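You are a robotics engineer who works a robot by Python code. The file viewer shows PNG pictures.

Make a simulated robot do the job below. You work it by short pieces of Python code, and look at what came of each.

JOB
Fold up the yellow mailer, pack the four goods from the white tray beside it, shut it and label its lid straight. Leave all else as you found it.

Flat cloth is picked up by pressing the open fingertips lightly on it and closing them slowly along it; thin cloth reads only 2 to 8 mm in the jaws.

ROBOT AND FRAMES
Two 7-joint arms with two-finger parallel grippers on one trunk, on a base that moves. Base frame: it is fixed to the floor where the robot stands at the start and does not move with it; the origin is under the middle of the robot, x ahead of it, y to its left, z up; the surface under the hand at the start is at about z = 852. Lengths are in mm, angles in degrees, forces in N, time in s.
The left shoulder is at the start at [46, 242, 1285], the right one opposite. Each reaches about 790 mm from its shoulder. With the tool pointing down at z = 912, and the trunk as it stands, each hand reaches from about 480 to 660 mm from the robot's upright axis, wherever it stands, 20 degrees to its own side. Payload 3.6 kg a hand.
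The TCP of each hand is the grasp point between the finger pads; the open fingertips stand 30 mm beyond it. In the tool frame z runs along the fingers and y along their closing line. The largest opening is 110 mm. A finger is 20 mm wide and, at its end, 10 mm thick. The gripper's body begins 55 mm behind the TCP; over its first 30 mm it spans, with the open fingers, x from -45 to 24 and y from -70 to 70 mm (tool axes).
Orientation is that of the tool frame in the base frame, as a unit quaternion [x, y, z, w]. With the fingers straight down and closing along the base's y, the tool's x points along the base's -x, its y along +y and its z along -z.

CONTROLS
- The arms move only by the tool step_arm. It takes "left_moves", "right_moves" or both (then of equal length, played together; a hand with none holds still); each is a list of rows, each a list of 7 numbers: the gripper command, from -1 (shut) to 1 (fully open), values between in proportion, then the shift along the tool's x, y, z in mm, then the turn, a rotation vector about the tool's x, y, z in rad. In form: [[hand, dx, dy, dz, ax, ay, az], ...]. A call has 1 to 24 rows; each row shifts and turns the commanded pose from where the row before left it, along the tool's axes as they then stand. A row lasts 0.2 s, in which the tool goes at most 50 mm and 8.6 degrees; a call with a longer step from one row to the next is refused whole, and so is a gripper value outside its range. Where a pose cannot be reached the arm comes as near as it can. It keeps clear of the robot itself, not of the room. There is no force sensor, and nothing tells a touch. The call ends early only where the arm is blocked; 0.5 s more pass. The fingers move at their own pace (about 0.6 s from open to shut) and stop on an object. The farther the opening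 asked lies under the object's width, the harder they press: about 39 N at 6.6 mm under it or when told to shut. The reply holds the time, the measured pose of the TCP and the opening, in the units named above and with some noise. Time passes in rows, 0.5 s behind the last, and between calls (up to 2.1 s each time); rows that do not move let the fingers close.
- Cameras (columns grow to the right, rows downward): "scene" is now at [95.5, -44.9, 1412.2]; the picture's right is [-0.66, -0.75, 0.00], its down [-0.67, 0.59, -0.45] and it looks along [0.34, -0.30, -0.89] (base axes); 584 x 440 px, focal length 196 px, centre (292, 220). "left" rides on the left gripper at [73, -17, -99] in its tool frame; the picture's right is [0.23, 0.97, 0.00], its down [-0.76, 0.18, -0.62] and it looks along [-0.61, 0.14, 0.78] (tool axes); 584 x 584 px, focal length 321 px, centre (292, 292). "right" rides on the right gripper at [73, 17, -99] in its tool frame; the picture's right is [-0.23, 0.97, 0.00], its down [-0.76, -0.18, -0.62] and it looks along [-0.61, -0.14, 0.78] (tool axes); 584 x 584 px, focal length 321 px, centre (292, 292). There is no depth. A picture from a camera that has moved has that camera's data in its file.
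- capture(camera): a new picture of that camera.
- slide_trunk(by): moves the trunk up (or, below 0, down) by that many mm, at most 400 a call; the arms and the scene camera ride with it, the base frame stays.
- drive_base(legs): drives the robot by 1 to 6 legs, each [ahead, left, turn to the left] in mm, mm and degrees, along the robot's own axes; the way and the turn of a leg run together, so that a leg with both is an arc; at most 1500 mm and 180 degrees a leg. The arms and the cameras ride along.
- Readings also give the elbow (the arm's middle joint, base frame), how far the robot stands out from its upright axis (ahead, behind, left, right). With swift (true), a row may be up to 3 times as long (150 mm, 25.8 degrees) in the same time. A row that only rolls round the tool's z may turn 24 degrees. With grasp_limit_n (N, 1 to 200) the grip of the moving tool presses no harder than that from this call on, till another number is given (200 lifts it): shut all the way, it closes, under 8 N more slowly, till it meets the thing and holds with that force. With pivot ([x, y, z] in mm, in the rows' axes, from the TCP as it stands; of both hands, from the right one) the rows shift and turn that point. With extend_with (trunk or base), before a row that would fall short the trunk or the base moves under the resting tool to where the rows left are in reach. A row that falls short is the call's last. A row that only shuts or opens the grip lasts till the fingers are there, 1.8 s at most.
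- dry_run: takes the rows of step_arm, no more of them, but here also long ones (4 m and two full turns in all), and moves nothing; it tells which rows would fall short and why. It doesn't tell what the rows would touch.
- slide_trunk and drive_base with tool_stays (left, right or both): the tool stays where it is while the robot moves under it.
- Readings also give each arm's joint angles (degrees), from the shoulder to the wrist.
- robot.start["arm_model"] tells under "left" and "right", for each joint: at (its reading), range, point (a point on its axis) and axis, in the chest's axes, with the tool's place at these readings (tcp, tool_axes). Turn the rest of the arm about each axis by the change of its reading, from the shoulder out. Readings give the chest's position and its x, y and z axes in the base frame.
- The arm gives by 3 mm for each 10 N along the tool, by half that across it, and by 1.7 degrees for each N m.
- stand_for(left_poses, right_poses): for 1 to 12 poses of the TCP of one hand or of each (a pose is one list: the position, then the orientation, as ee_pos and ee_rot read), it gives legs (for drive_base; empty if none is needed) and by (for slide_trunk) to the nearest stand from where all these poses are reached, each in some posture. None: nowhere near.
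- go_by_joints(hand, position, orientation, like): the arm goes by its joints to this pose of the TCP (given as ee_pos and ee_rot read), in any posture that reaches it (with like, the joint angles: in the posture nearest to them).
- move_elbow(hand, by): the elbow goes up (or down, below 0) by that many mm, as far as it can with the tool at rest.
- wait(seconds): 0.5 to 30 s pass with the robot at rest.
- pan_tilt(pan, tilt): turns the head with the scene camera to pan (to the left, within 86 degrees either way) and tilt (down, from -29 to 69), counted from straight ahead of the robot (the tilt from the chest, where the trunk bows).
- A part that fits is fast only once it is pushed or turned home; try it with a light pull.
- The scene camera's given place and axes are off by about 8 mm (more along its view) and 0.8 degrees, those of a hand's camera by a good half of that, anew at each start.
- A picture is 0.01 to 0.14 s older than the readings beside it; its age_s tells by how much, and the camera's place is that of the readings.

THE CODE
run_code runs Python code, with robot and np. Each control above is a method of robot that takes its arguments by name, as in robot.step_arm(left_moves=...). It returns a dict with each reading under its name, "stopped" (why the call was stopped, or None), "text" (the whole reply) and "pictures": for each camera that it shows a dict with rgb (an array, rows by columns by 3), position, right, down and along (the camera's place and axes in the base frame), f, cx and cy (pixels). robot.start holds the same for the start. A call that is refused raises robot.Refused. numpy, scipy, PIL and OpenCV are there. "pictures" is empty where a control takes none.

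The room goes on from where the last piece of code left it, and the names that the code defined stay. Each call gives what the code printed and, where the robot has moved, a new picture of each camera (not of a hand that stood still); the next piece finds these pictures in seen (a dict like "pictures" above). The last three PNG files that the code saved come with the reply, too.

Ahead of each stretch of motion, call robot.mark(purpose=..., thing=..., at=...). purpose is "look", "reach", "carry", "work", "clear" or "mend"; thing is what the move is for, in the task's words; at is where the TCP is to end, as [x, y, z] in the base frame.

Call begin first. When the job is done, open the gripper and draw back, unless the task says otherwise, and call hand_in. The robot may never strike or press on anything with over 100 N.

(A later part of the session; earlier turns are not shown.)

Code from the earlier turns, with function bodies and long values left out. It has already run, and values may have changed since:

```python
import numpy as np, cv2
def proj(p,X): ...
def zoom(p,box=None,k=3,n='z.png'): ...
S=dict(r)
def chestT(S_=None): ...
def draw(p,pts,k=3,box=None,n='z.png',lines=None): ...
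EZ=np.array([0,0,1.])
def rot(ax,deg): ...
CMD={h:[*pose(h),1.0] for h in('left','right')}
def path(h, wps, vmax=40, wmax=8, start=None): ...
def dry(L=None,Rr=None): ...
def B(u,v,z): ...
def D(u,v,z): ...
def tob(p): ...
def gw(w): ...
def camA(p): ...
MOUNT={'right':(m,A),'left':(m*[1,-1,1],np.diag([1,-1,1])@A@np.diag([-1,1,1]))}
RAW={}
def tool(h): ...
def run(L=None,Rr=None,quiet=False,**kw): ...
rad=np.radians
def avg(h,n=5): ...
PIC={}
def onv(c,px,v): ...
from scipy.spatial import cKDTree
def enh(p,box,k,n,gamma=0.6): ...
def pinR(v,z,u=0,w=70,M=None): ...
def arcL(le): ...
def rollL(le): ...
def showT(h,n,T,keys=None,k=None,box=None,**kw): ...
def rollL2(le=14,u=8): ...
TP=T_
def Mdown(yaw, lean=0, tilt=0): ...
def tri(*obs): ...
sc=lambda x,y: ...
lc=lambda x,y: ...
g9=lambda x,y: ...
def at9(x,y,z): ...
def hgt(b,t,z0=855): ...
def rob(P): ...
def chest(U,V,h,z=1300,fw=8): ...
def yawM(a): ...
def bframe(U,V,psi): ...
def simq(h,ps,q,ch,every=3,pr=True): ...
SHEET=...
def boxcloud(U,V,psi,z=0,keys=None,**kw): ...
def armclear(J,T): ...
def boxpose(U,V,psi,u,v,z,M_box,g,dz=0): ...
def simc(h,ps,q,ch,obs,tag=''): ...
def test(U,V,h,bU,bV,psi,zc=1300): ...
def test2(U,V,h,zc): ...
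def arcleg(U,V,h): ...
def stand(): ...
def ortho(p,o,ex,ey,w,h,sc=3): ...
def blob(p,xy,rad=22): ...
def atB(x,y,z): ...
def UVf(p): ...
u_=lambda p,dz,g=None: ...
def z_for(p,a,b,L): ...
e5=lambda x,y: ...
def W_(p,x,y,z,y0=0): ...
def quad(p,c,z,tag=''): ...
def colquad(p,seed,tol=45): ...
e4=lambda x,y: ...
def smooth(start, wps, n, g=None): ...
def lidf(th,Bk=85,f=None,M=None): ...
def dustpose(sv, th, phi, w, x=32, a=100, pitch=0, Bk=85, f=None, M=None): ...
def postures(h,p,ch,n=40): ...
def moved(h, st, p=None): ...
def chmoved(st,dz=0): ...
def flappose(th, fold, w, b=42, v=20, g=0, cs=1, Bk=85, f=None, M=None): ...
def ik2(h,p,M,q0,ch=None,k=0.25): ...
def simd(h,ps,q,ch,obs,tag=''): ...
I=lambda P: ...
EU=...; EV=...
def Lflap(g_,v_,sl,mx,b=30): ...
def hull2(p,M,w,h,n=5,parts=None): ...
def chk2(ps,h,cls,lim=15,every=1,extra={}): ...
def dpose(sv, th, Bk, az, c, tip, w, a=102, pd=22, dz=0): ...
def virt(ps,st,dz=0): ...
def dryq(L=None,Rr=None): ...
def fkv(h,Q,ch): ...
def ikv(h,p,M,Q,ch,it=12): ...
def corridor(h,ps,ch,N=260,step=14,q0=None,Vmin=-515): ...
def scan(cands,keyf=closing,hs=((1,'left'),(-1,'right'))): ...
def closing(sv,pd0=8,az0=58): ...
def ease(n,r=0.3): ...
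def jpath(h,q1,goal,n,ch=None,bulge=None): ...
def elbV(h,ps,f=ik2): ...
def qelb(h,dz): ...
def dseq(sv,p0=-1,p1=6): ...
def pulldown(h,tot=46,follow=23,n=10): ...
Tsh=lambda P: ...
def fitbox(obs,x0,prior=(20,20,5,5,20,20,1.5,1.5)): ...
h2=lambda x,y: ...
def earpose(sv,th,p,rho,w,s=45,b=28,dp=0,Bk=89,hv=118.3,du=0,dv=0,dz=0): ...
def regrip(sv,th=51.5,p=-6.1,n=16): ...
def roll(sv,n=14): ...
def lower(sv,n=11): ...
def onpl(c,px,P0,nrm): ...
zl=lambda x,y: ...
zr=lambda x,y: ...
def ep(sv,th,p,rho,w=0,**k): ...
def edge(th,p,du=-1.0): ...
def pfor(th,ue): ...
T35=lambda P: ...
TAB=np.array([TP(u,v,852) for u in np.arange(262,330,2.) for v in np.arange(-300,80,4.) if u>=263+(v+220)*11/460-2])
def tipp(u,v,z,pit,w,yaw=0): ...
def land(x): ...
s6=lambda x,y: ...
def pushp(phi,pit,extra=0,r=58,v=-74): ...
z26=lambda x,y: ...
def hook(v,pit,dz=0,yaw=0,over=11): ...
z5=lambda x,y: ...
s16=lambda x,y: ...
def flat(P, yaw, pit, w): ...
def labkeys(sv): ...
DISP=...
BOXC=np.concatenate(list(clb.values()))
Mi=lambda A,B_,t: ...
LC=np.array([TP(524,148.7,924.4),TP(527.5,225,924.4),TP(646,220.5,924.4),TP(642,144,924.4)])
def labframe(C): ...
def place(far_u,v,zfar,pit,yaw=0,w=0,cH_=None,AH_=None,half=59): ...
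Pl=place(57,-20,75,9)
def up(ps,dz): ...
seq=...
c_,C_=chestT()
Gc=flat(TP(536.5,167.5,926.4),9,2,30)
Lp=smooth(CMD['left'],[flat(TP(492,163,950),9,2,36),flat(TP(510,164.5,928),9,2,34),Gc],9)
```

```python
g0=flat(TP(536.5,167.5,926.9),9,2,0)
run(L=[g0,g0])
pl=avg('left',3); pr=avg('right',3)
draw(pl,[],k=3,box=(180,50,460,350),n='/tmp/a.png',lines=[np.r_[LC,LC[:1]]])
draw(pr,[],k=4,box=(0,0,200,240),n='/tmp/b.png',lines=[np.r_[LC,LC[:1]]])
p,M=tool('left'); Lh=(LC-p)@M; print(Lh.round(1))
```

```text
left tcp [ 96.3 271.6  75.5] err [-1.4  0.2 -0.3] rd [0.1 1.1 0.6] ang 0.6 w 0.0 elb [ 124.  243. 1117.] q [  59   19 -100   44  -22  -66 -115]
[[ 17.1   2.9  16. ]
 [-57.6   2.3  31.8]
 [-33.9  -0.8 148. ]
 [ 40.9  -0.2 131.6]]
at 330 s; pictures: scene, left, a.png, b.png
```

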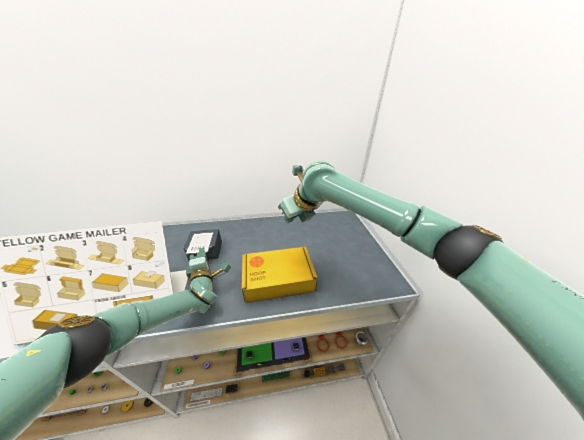

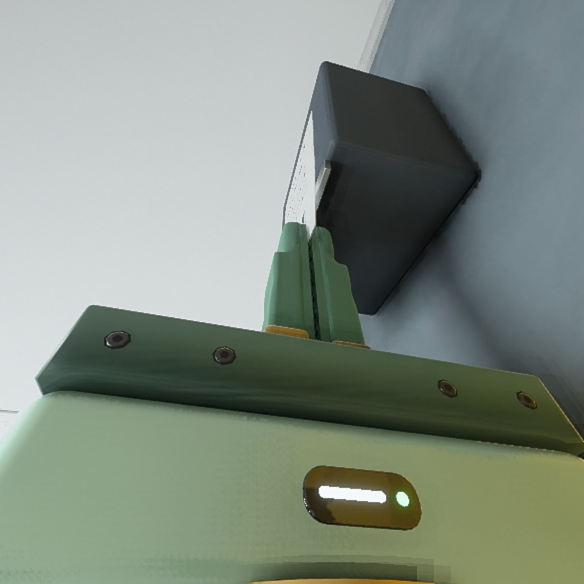

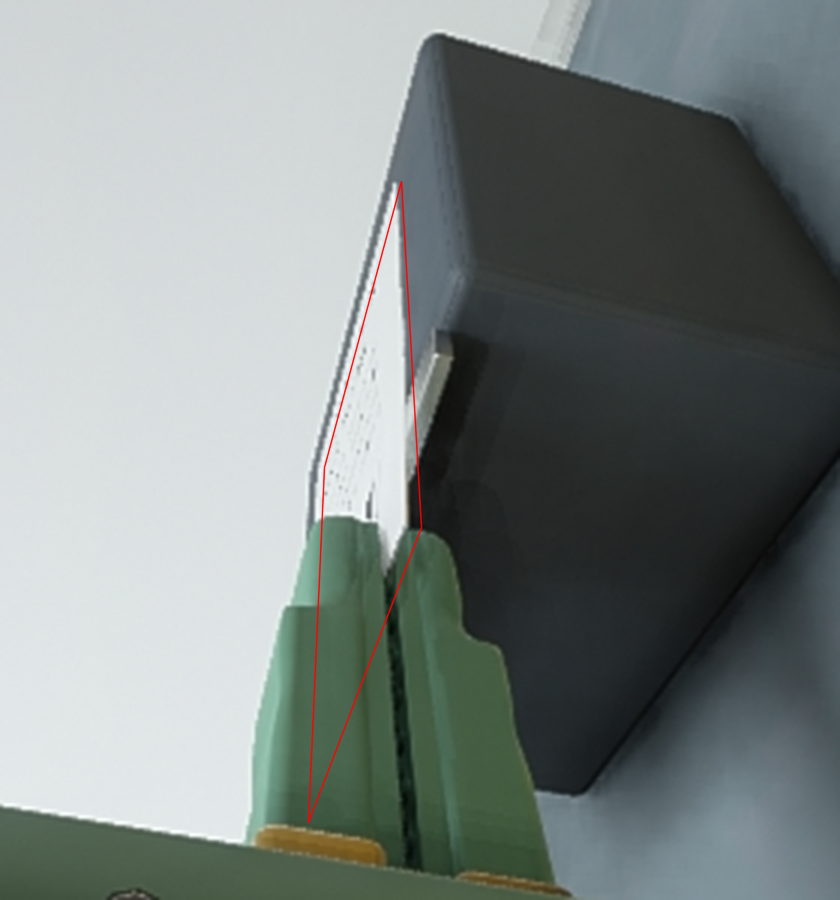

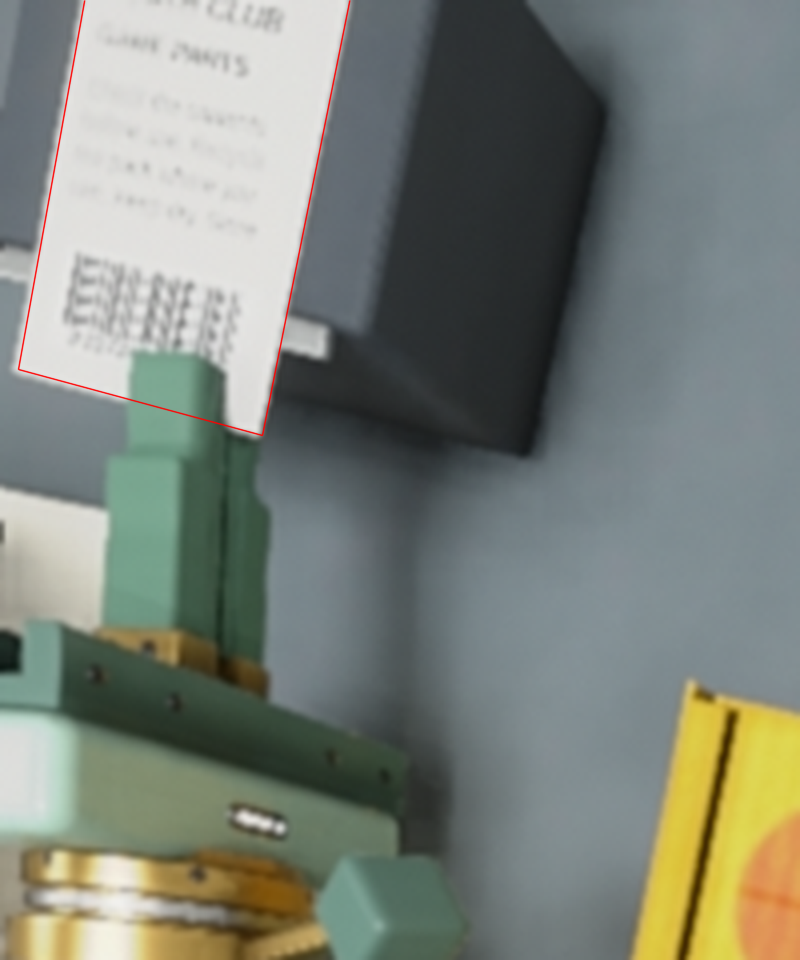

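```python
Lp=smooth(CMD['left'],[flat(TP(518,167.5,930),9,2,0),flat(TP(492,160,945),9,2,0),flat(TP(468,135,968),9,2,0)],10)
chk2(Lp,'left',{'sheet':SHEET,'disp':DISP,'box':BOXC},lim=45,every=3,extra={})
if dry(L=Lp):
    robot.mark(purpose='carry',thing='label',at=[float(x) for x in Pl[0]])
    run(L=Lp)
    pl=avg('left',4); pr=avg('right',4)
    p,M=tool('left'); LCn=Lh@M.T+p
    draw(pl,[],k=3,box=(180,50,460,350),n='/tmp/a.png',lines=[np.r_[LCn,LCn[:1]]])
    draw(pr,[],k=3,box=(0,0,330,340),n='/tmp/b.png',lines=[np.r_[LCn,LCn[:1]]])
```

```text
max step 13 deg 0.0
0 [ 95 272  76] w 0 tbl 21 {'f+:disp': 20, 'f-:disp': 20, 'wr:sheet': 37, 'cam:box': 38, 'bar:sheet': 40}
3 [ 66 269  85] w 0 tbl 30 {'bar:sheet': 33, 'cam:box': 38, 'wr:sheet': 40}
6 [ 39 252 106] w 0 tbl 51 {'cam:box': 39}
9 [ 29 239 117] w 0 tbl 62 {}
dry 10 every row is in reach
left tcp [ 28.8 239.1 115.5] err [-0.5  0.5 -1.3] rd [-1.3 -1.4 -2.3] ang 0.3 w 0.0 elb [ 109.  302. 1124.] q [  58   31  -96   78  -11  -86 -126]
at 332 s; pictures: scene, left, a.png, b.png
```

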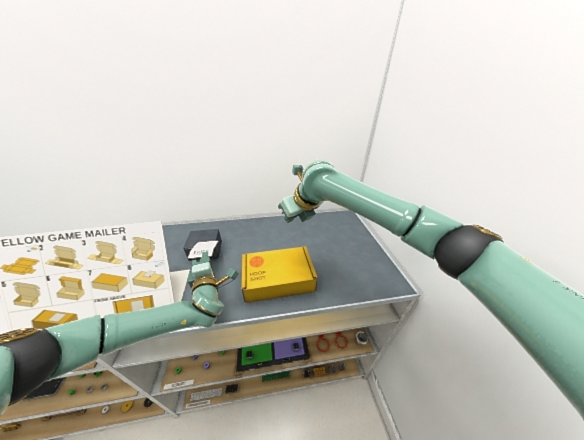

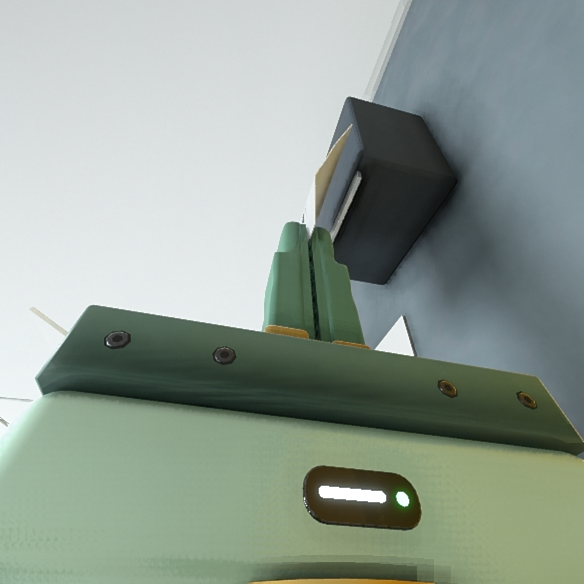

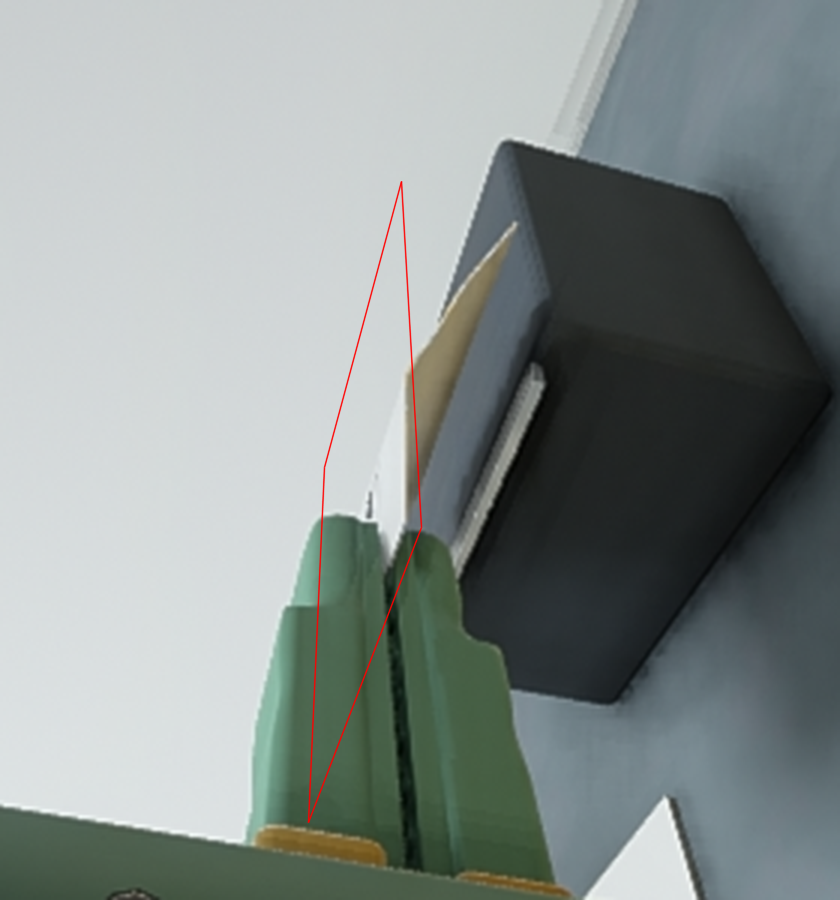

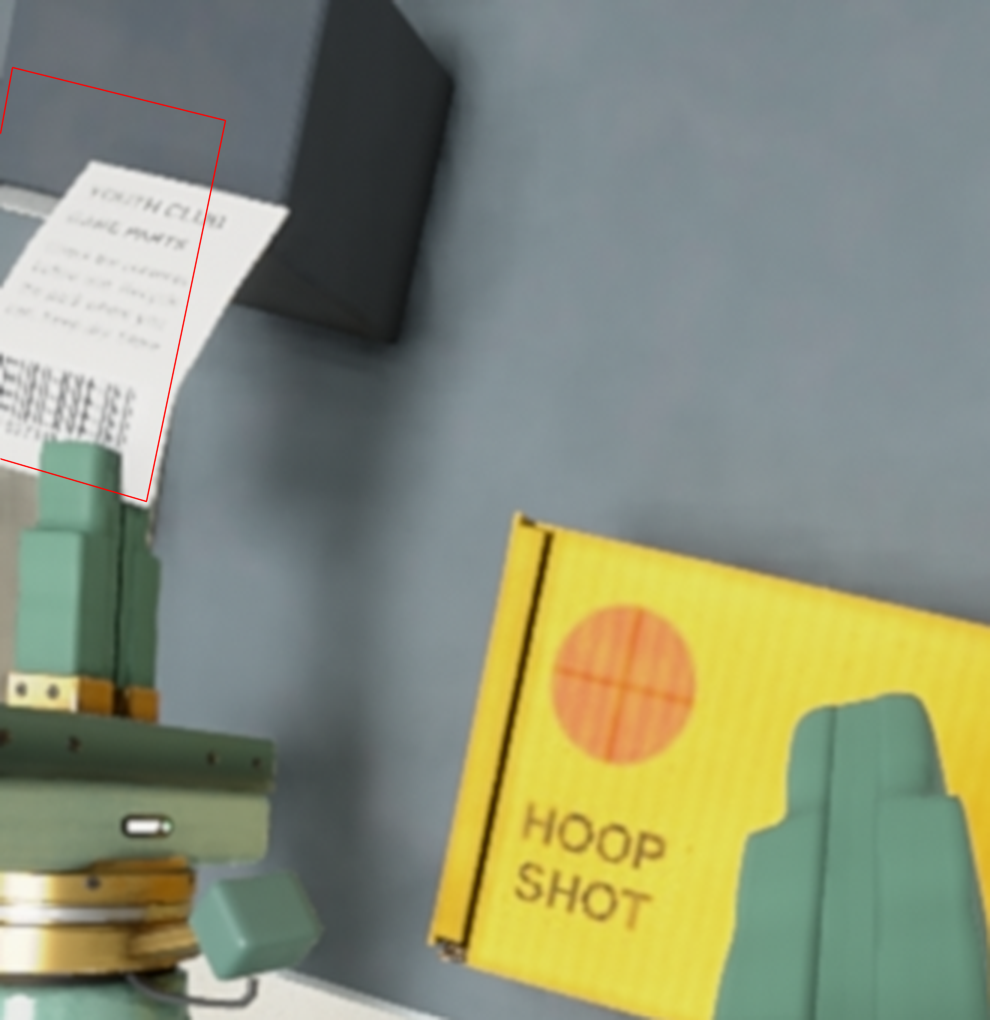

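```python
for nm,a,b in (('far R',(516/3+180,222/3+50),(290/3,209/3)),('hinge R',(407/3+180,374/3+50),(178/3,395/3)),('near R',(407/3+180,530/3+50),(152/3,506/3))):
    Xp,res=tri((pl,*a),(pr,*b)); print(nm,UVf(Xp).round(1),res,((Xp-p)@M).round(1))
enh(pl,(280,100,380,250),7,'a.png',0.9); enh(pr,(0,40,120,190),7,'b.png',1.3)
psn=avg('scene',5); enh(psn,(170,215,250,285),12,'c.png',1.2)
```

```text
far R [564.  109.7 937.9] [1.2 1.2] [ 41.3  25.6 121.9]
hinge R [490.4 111.5 965.4] [0.9 0.9] [27.5  0.6 48.7]
near R [454.7 114.9 965.6] [1.5 1.5] [18.4  1.6 14. ]
at 332 s; pictures: a.png, b.png, c.png
```

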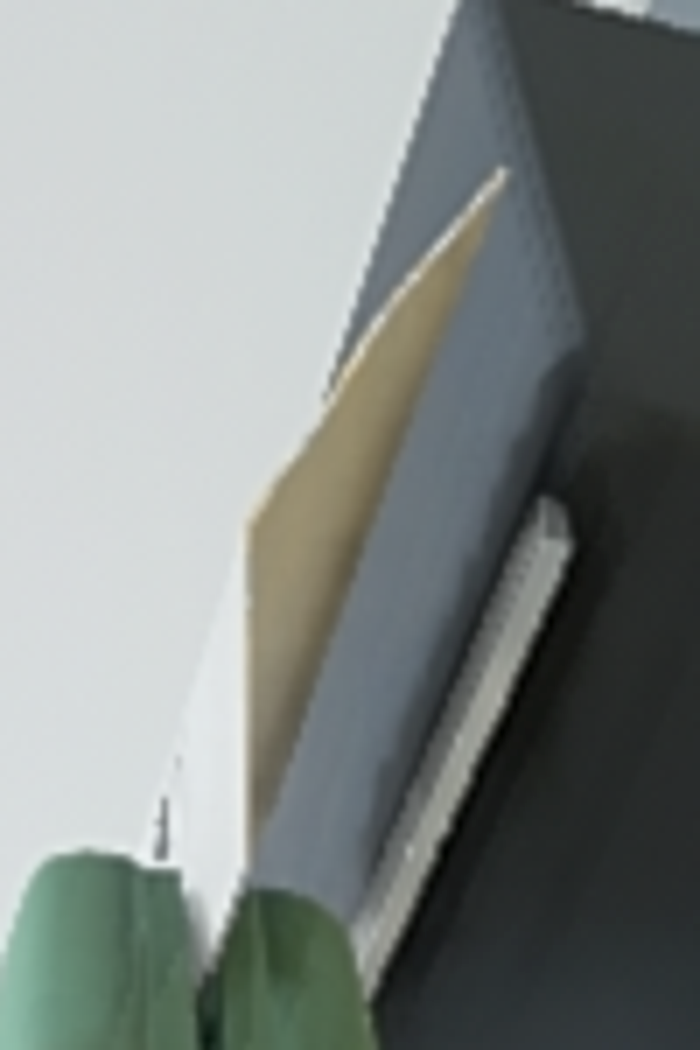

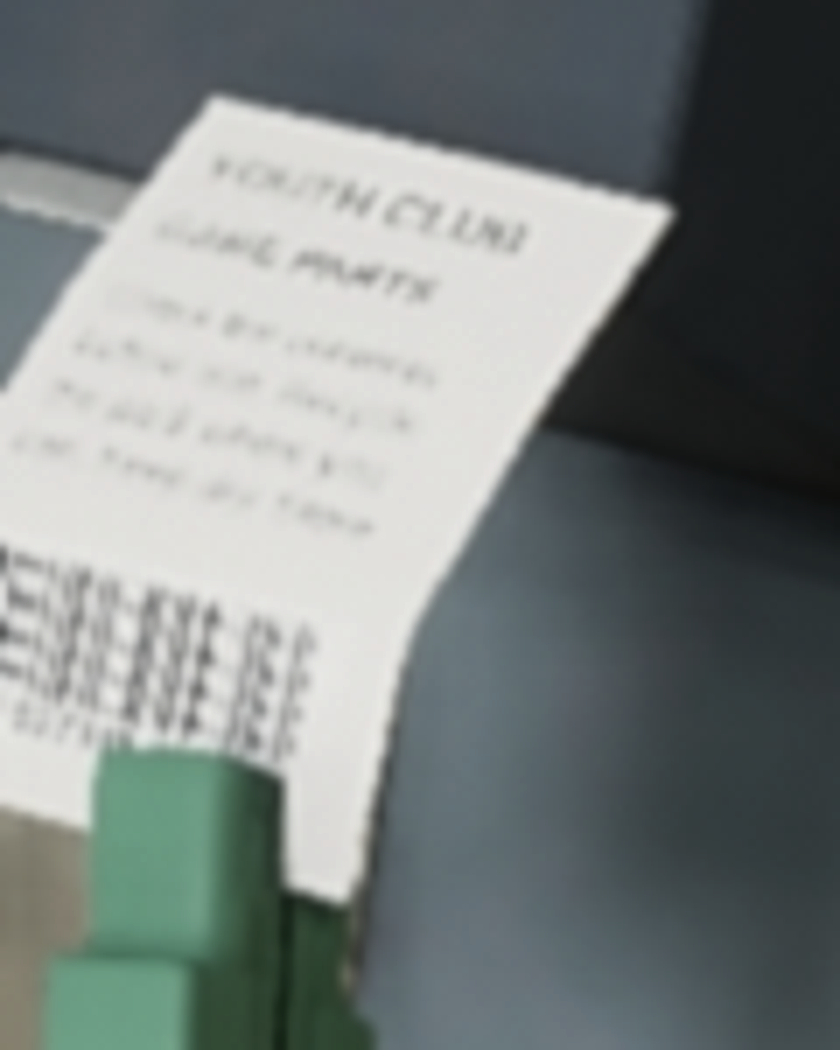

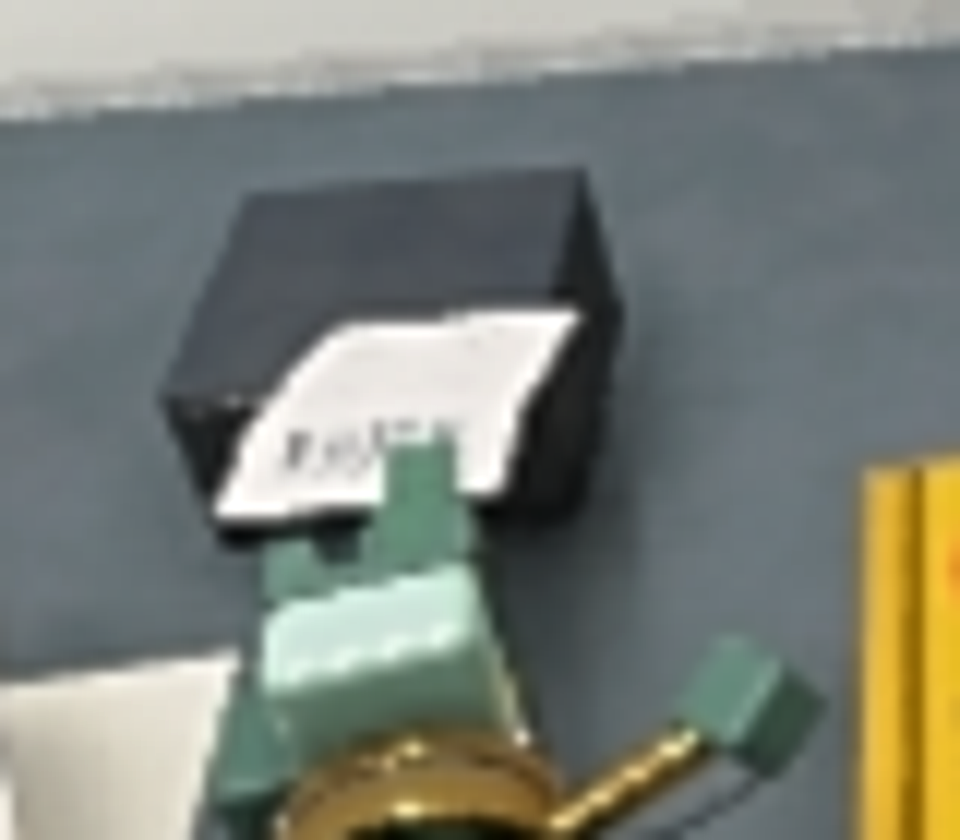

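```python
print(PIC.keys())
psn=avg('scene',8); enh(psn,(0,230,180,360),6,'c.png',1.3)
import glob,os
print([os.path.basename(f) for f in sorted(glob.glob('/tmp/*.png'),key=os.path.getmtime)][:60])
```

```text
dict_keys(['p35', 'p55', 'sq', 'pr', 'l26', 'L1', 'sh', 'sh2', 'trayL', 'trayS', 'trayL2', 'sheetR', 'sheetL', 't1', 't2', 't3', 't4', 't5', 't6', 't7', 't8', 't9', 't10', 't11', 'packed', 'lab1', 'lidR'])
['scene.png', 'left.png', 'right.png', 'l3.png', 'r1.png', 'tab.png', 'tab3.png', 'tab2.png', 'l1.png', 'r.png', 'l2.png', 's.png', 'l.png', 'a.png', 'b.png', 'c.png']
at 332 s; pictures: c.png
```

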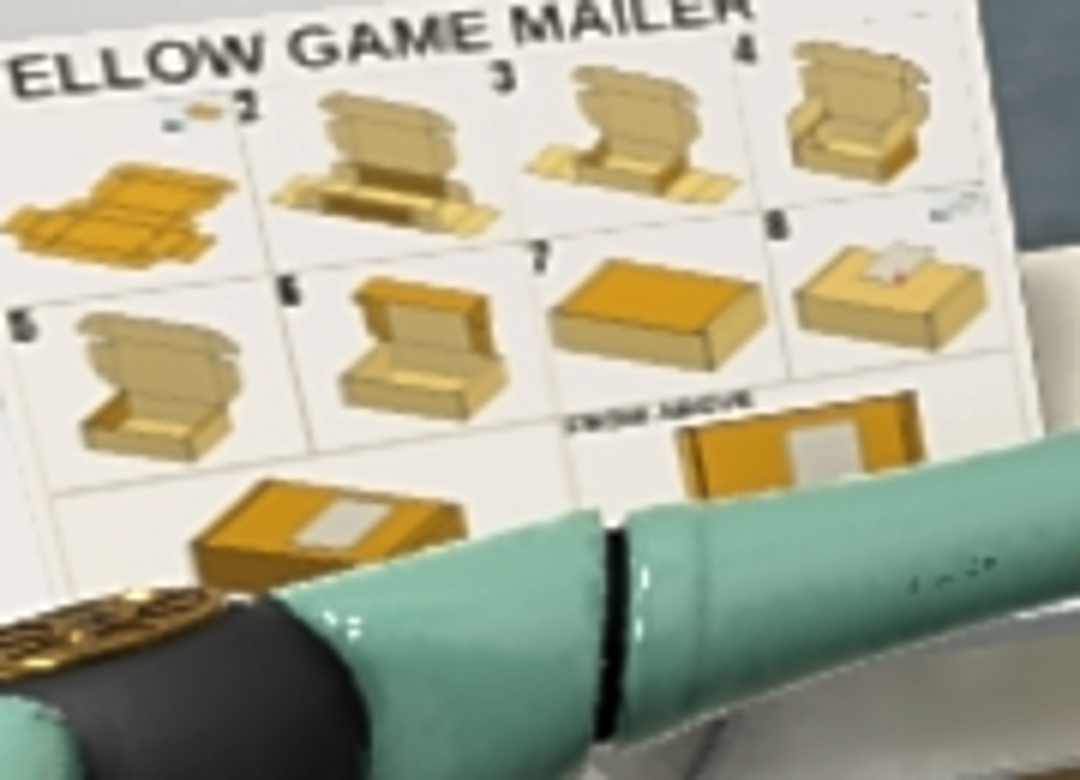

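```python
for k,n in (('sheetR','a'),('sheetL','b'),('sh2','c')):
    p_=PIC[k]; zoom(p_,None,1.8,'/tmp/%s.png'%n)
```

```text
at 332 s; pictures: a.png, b.png, c.png
```

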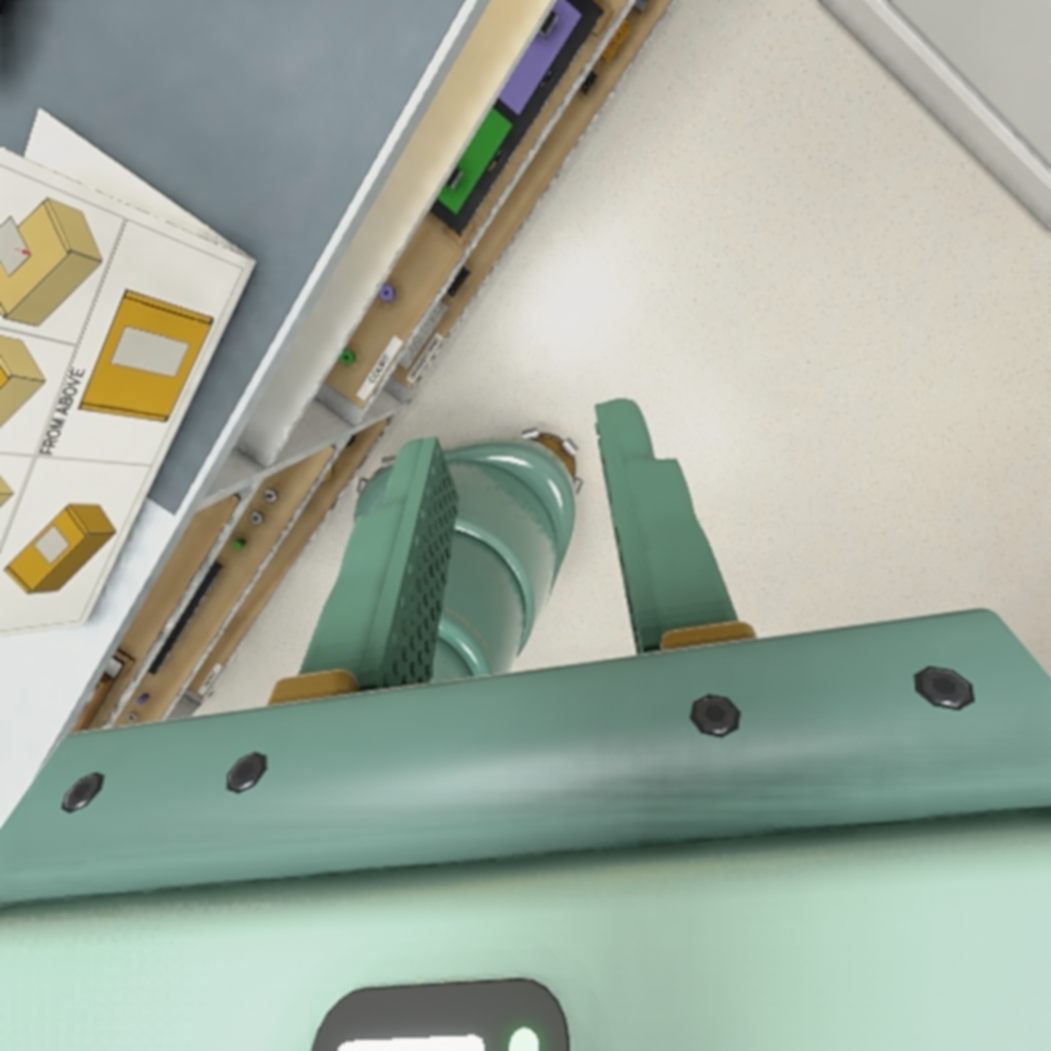

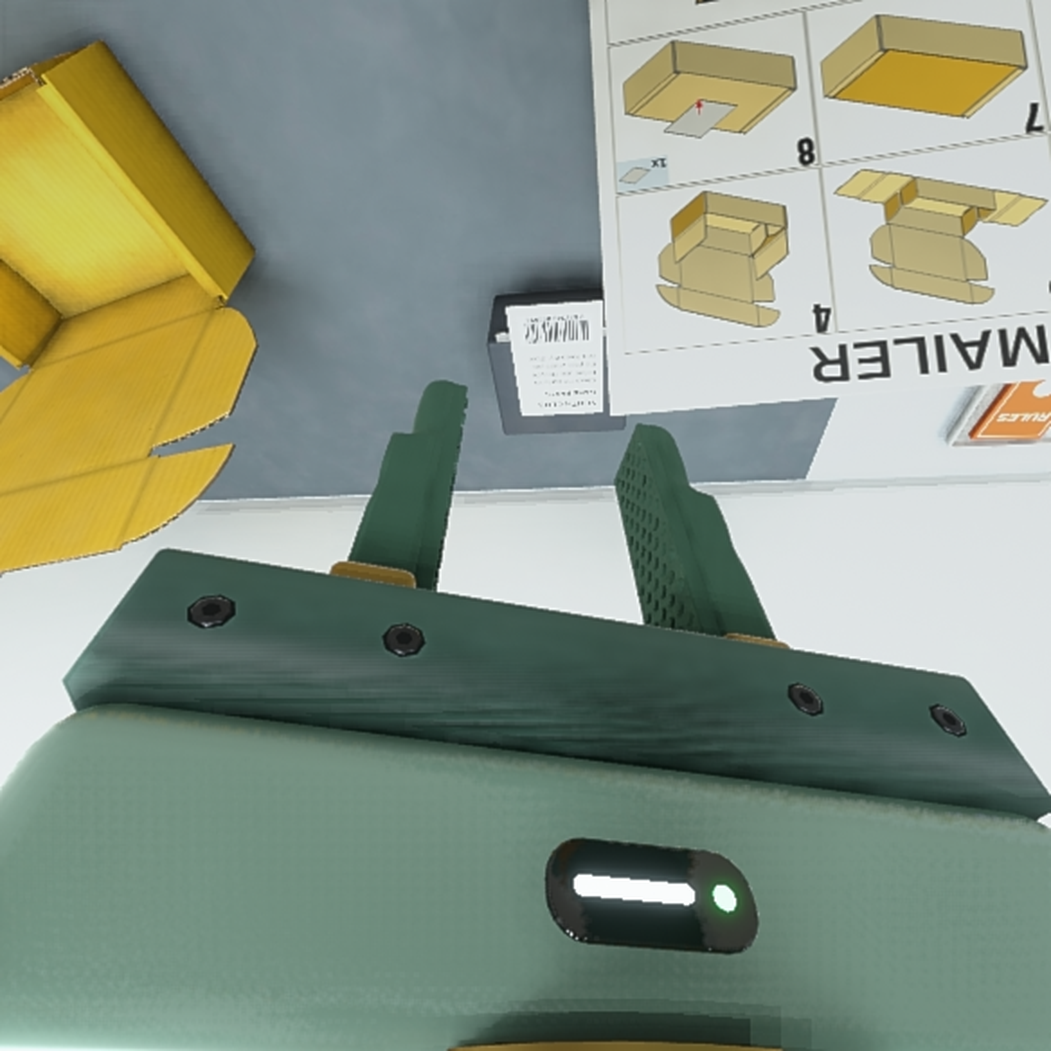

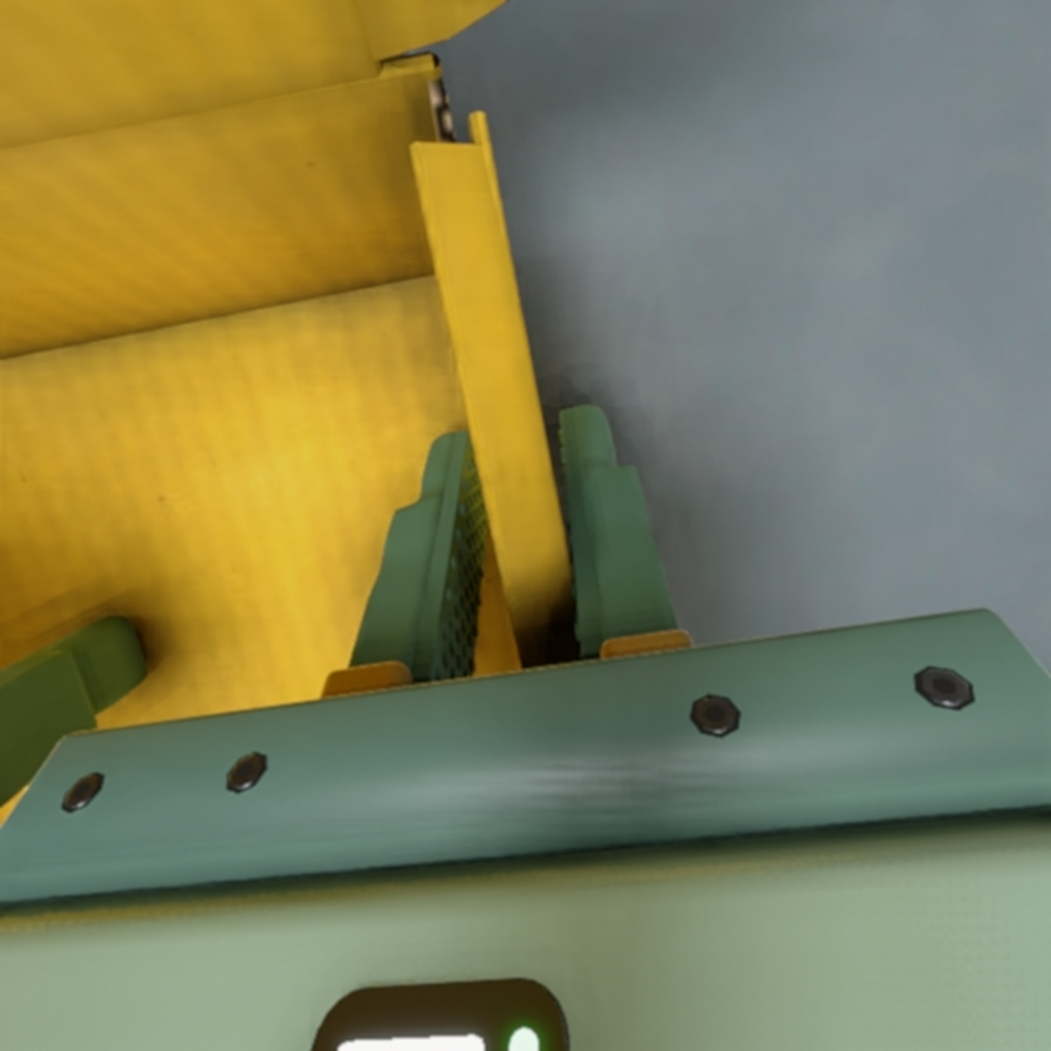

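```python
# label in the left hand: near-right corner, axis, width direction
p,M=tool('left')
aH=np.array([np.sin(rad(11.7)),0,np.cos(rad(11.7))]); bH=np.array([-np.cos(rad(11.7)),0,np.sin(rad(11.7))]); nH=np.cross(aH,bH)
print('n up?',M@nH)
NR=np.array([17.8,0.3,15.0]); NM=NR+38.3*bH
AH=np.c_[aH,bH,nH]
def hold(u,v,z,pit,w=0,yaw=0):
    # middle of the label's near edge at (u,v,z), first part pitched down by pit
    a=rot(EZ,yaw)@D(np.cos(rad(pit)),0,-np.sin(rad(pit))); b=rot(EZ,yaw)@EV; A=np.c_[a,b,np.cross(a,b)]
    Mh=A@AH.T
    return (B(u,v,z)-Mh@NM,Mh,gw(w))
def hh(pL,pR):
    HL=hull2(pL[0],pL[1],(pL[2]+1)*55,'left'); HR=hull2(pR[0],pR[1],(pR[2]+1)*55,'right'); o={}
    for a,A_ in HL.items():
        T=cKDTree(A_)
        for b,B_ in HR.items():
            o[a+'|'+b]=round(T.query(B_)[0].min())
    return sorted(o.items(),key=lambda x:x[1])[:3]
def lowest(ps,h='left'):
    H=hull2(ps[0],ps[1],(ps[2]+1)*55,h,n=2); P=np.array([tob(x) for x in np.r_[H['f+'],H['f-']]]); m=P[:,0]>-83
    return P[m,2].min().round(1)
for pit in (9,15,20):
    h_=hold(-57,-20,74.3+20,pit)
    print(pit,'lowest',lowest(h_),dryq(L=[hold(20,120,130,5),hold(-50,-20,140,pit),h_,(h_[0]-60*EU+10*EZ,h_[1],h_[2])]))
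    for rp,ry in ((55,25),(65,25),(75,25),(65,45)):
        for u in (35,0):
            r_=tipp(u,-20,74,rp,0,ry); print('   ',rp,ry,u,hh(h_,r_), dryq(Rr=[r_])[:60] if pit==9 else '')
```

```text
n up? [ 0.03513436 -0.00132113  0.99938172]
9 lowest 76.8 every row is in reach
    55 25 35 [('f-|bar', 22), ('f+|bar', 35), ('bar|wr', 43)] every row is in reach
    55 25 0 [('f-|bar', 10), ('f-|f-', 21), ('bar|bar', 22)] every row is in reach
    65 25 35 [('f-|bar', 38), ('f+|bar', 49), ('f-|f-', 58)] every row is in reach
    65 25 0 [('f-|bar', 25), ('f-|f-', 29), ('f-|f+', 31)] every row is in reach
    75 25 35 [('f-|bar', 54), ('f+|bar', 63), ('f-|f-', 68)] right hand would fall short: row 1 (row 1: the arm is stretc
    75 25 0 [('f-|f-', 36), ('f-|bar', 37), ('f-|f+', 38)] every row is in reach
    65 45 35 [('f-|bar', 43), ('f+|bar', 53), ('f-|f-', 56)] right hand would fall short: row 1 (row 1: joint 7 at its en
    65 45 0 [('f-|f-', 24), ('f-|bar', 27), ('f+|f-', 29)] every row is in reach
15 lowest 77.9 every row is in reach
    55 25 35 [('f-|bar', 20), ('f+|bar', 35), ('bar|wr', 35)] 
    55 25 0 [('f-|bar', 7), ('bar|wr', 13), ('bar|bar', 16)] 
    65 25 35 [('f-|bar', 37), ('f+|bar', 50), ('f-|f-', 58)] 
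    65 25 0 [('f-|bar', 22), ('f-|f-', 29), ('bar|bar', 30)] 
    75 25 35 [('f-|bar', 53), ('f+|bar', 64), ('f-|f-', 67)] 
    75 25 0 [('f-|f-', 36), ('f-|bar', 36), ('f-|f+', 38)] 
    65 45 35 [('f-|bar', 41), ('f+|bar', 54), ('f-|f-', 55)] 
    65 45 0 [('f-|f-', 24), ('f-|bar', 25), ('f+|f-', 30)] 
20 lowest 78.9 every row is in reach
    55 25 35 [('f-|bar', 19), ('bar|wr', 29), ('f+|bar', 35)] 
    55 25 0 [('f-|bar', 5), ('bar|wr', 6), ('bar|bar', 12)] 
    65 25 35 [('f-|bar', 35), ('f+|bar', 51), ('f-|f-', 58)] 
    65 25 0 [('f-|bar', 20), ('bar|bar', 23), ('f-|f-', 29)] 
    75 25 35 [('f-|bar', 51), ('f+|bar', 65), ('f-|f-', 67)] 
    75 25 0 [('f-|bar', 35), ('f-|f-', 36), ('f-|f+', 38)] 
    65 45 35 [('f-|bar', 40), ('f+|bar', 55), ('f-|f-', 55)] 
    65 45 0 [('f-|bar', 23), ('f-|f-', 24), ('bar|bar', 25)]
at 332 s; pictures: scene
```

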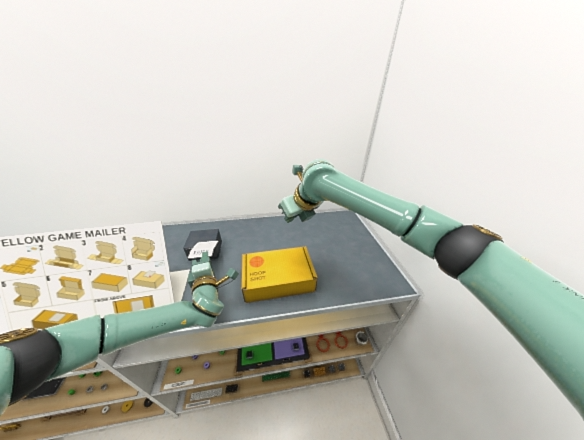

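```python
def labpts(ps,droop=(17,21),ln=39):
    p_,M_=ps[0],ps[1]; A=M_@AH; o=p_+M_@NM; a,b,n=A.T
    P=[o,o+ln*a]; 
    for d in droop: P.append(P[-1]+ln*(a*np.cos(rad(d))-n*np.sin(rad(d))))
    P=np.array(P); return np.r_[P-38.3*b,(P+38.3*b)[::-1],[P[0]-38.3*b]]
def vcam(h,ps):
    m,A=MOUNT[h]; Cm=ps[1]@A; c=dict(RAW[h]); c['position']=ps[0]+ps[1]@m
    print('camA check',np.round(camA(RAW[h])[:,0]-RAW[h]['right'],3))
    c['right'],c['down'],c['along']=Cm.T; return c
Hv=hold(-54,-20,74.3+62,10)
print('hover far edge',np.round([tob(x) for x in labpts(Hv)[:4]]))
Rw=tipp(30,-75,170,63,0,25)
c=vcam('right',Rw); im=np.full((584,584,3),255,np.uint8)
for P,col in ((np.concatenate(list(hull2(Rw[0],Rw[1],0,'right',n=2).values())[:3]),(0,160,0)),(np.concatenate(list(hull2(Hv[0],Hv[1],0,'left',n=3).values())),(0,0,200))):
    ok=(P-c['position'])@c['along']>10
    for x in proj(c,P[ok]): 
        if abs(x).max()<2000: cv2.circle(im,(int(x[0]),int(x[1])),1,col,-1)
c['rgb']=im
lid=np.array([B(-80,-107,74),B(78,-107,74),B(78,107,74),B(-80,107,74),B(-80,-107,74)])
draw(c,[],k=1.5,n='/tmp/a.png',lines=[lid,labpts(Hv)])
Lp=smooth(CMD['left'],[hold(15,190,135,4),hold(-35,70,146,8),Hv],13)
Rp=smooth(CMD['right'],[Rw],13)
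chk2(Lp,'left',{'sheet':SHEET,'box':BOXC},lim=45,every=3)
print([hh(a,b)[0] for a,b in zip(Lp[-6:],Rp[-6:])])
print([round(min(tob(x)[2] for x in labpts(q))) for q in Lp]); print([round(tob(labpts(q)[3])[1]) for q in Lp])
dry(L=Lp,Rr=Rp)
```

```text
hover far edge [[-54. -58. 136.]
 [-16. -58. 130.]
 [ 19. -58. 112.]
 [ 53. -58.  92.]]
camA check [-0.  0. -0.]
max step 34 deg 1.2
max step 9 deg 0.9
0 [ 28 235 118] w 0 tbl 63 {}
3 [  2 177 134] w 0 tbl 80 {'bar:box': 17, 'wr:box': 39}
6 [-39  86 148] w 0 tbl 98 {'bar:box': 28}
9 [-65  -6 145] w 0 tbl 96 {}
12 [-72 -44 140] w 0 tbl 92 {}
[('bar|bar', 88), ('bar|bar', 75), ('bar|bar', 73), ('f-|f-', 73), ('f-|f-', 71), ('f-|f-', 70)]
[87, 90, 94, 100, 104, 107, 108, 106, 103, 98, 95, 92, 92]
[215, 204, 187, 162, 133, 103, 72, 40, 8, -21, -42, -54, -58]
dry 13 every row is in reach
at 332 s; pictures: scene, a.png
```

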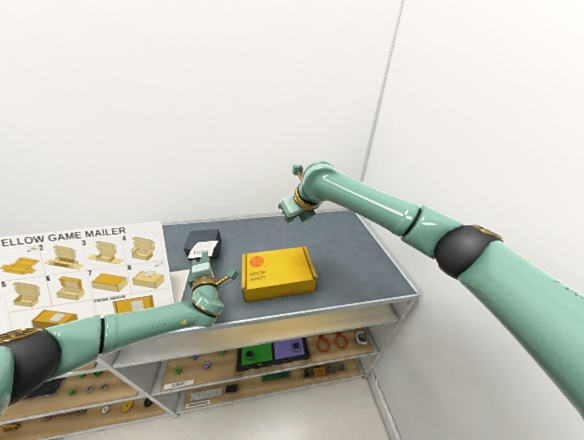

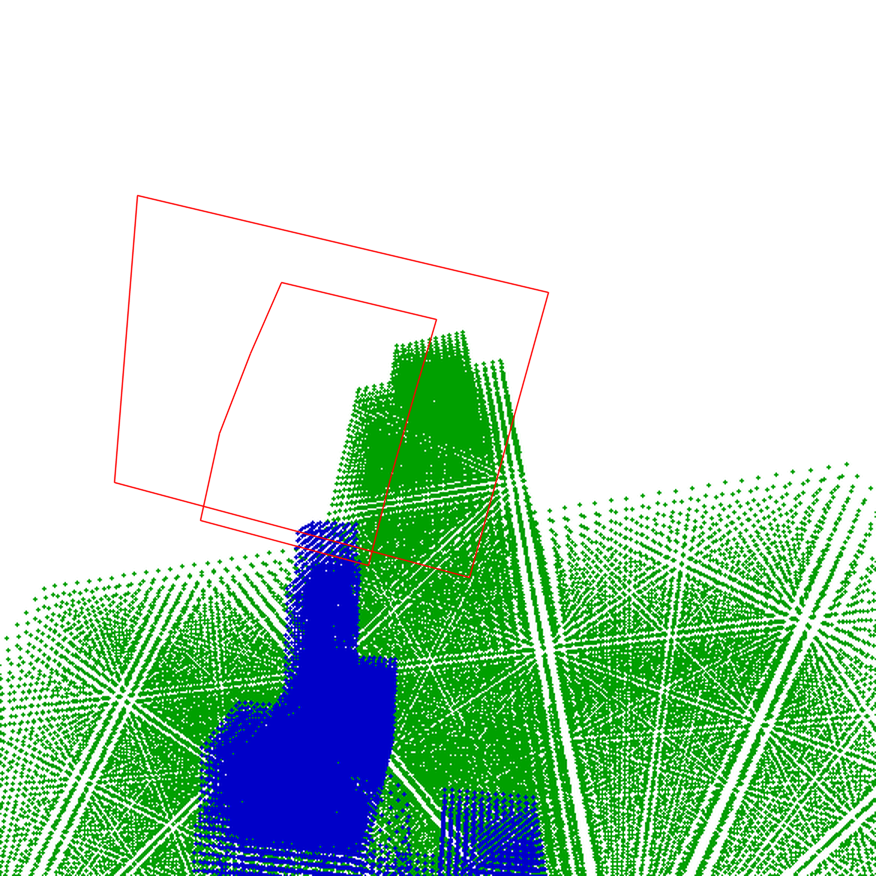

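```python
Hv=hold(-54,-20,74.3+66,10)
Lp=smooth(CMD['left'],[hold(15,190,146,4),hold(-35,70,156,8),Hv],14)
Rp=smooth(CMD['right'],[Rw],14)
chk2(Lp,'left',{'sheet':SHEET,'box':BOXC},lim=45,every=2)
if dry(L=Lp,Rr=Rp):
    robot.mark(purpose='carry',thing='label',at=[float(x) for x in hold(-56,-20,94,12)[0]])
    run(L=Lp,Rr=Rp)
    pl=avg('left',4); pr=avg('right',5)
    p,M=tool('left'); LP=labpts((p,M))
    draw(pl,[],k=3,box=(180,50,460,350),n='/tmp/a.png',lines=[LP,lid])
    draw(pr,[],k=3,box=(50,100,400,400),n='/tmp/b.png',lines=[LP,lid])
```

```text
max step 32 deg 1.1
max step 8 deg 0.8
0 [ 28 235 118] w 0 tbl 64 {}
2 [ 17 210 130] w 0 tbl 76 {}
4 [ -6 160 149] w 0 tbl 96 {'bar:box': 22}
6 [-32 103 159] w 0 tbl 108 {'bar:box': 35}
8 [-54  44 159] w 0 tbl 109 {}
10 [-66 -12 150] w 0 tbl 102 {}
12 [-71 -40 144] w 0 tbl 97 {}
13 [-72 -44 144] w 0 tbl 96 {}
dry 14 every row is in reach
left tcp [-71.9 -44.3 142.5] err [ 0.1 -0.4 -1.3] rd [-0.1 -0.9 -1.3] ang 0.2 w 0.0 elb [  85.   85. 1091.] q [  51  -10  -86   62    3 -110 -137]
right tcp [ 24.9 -75.8 200.4] err [-0.8  1.2 -0.9] rd [-1.7  0.3 -0.8] ang 0.3 w 0.0 elb [ 108. -378. 1207.] q [  76   16  -70   64   84  -81 -142]
at 336 s; pictures: scene, right, left, a.png, b.png
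```

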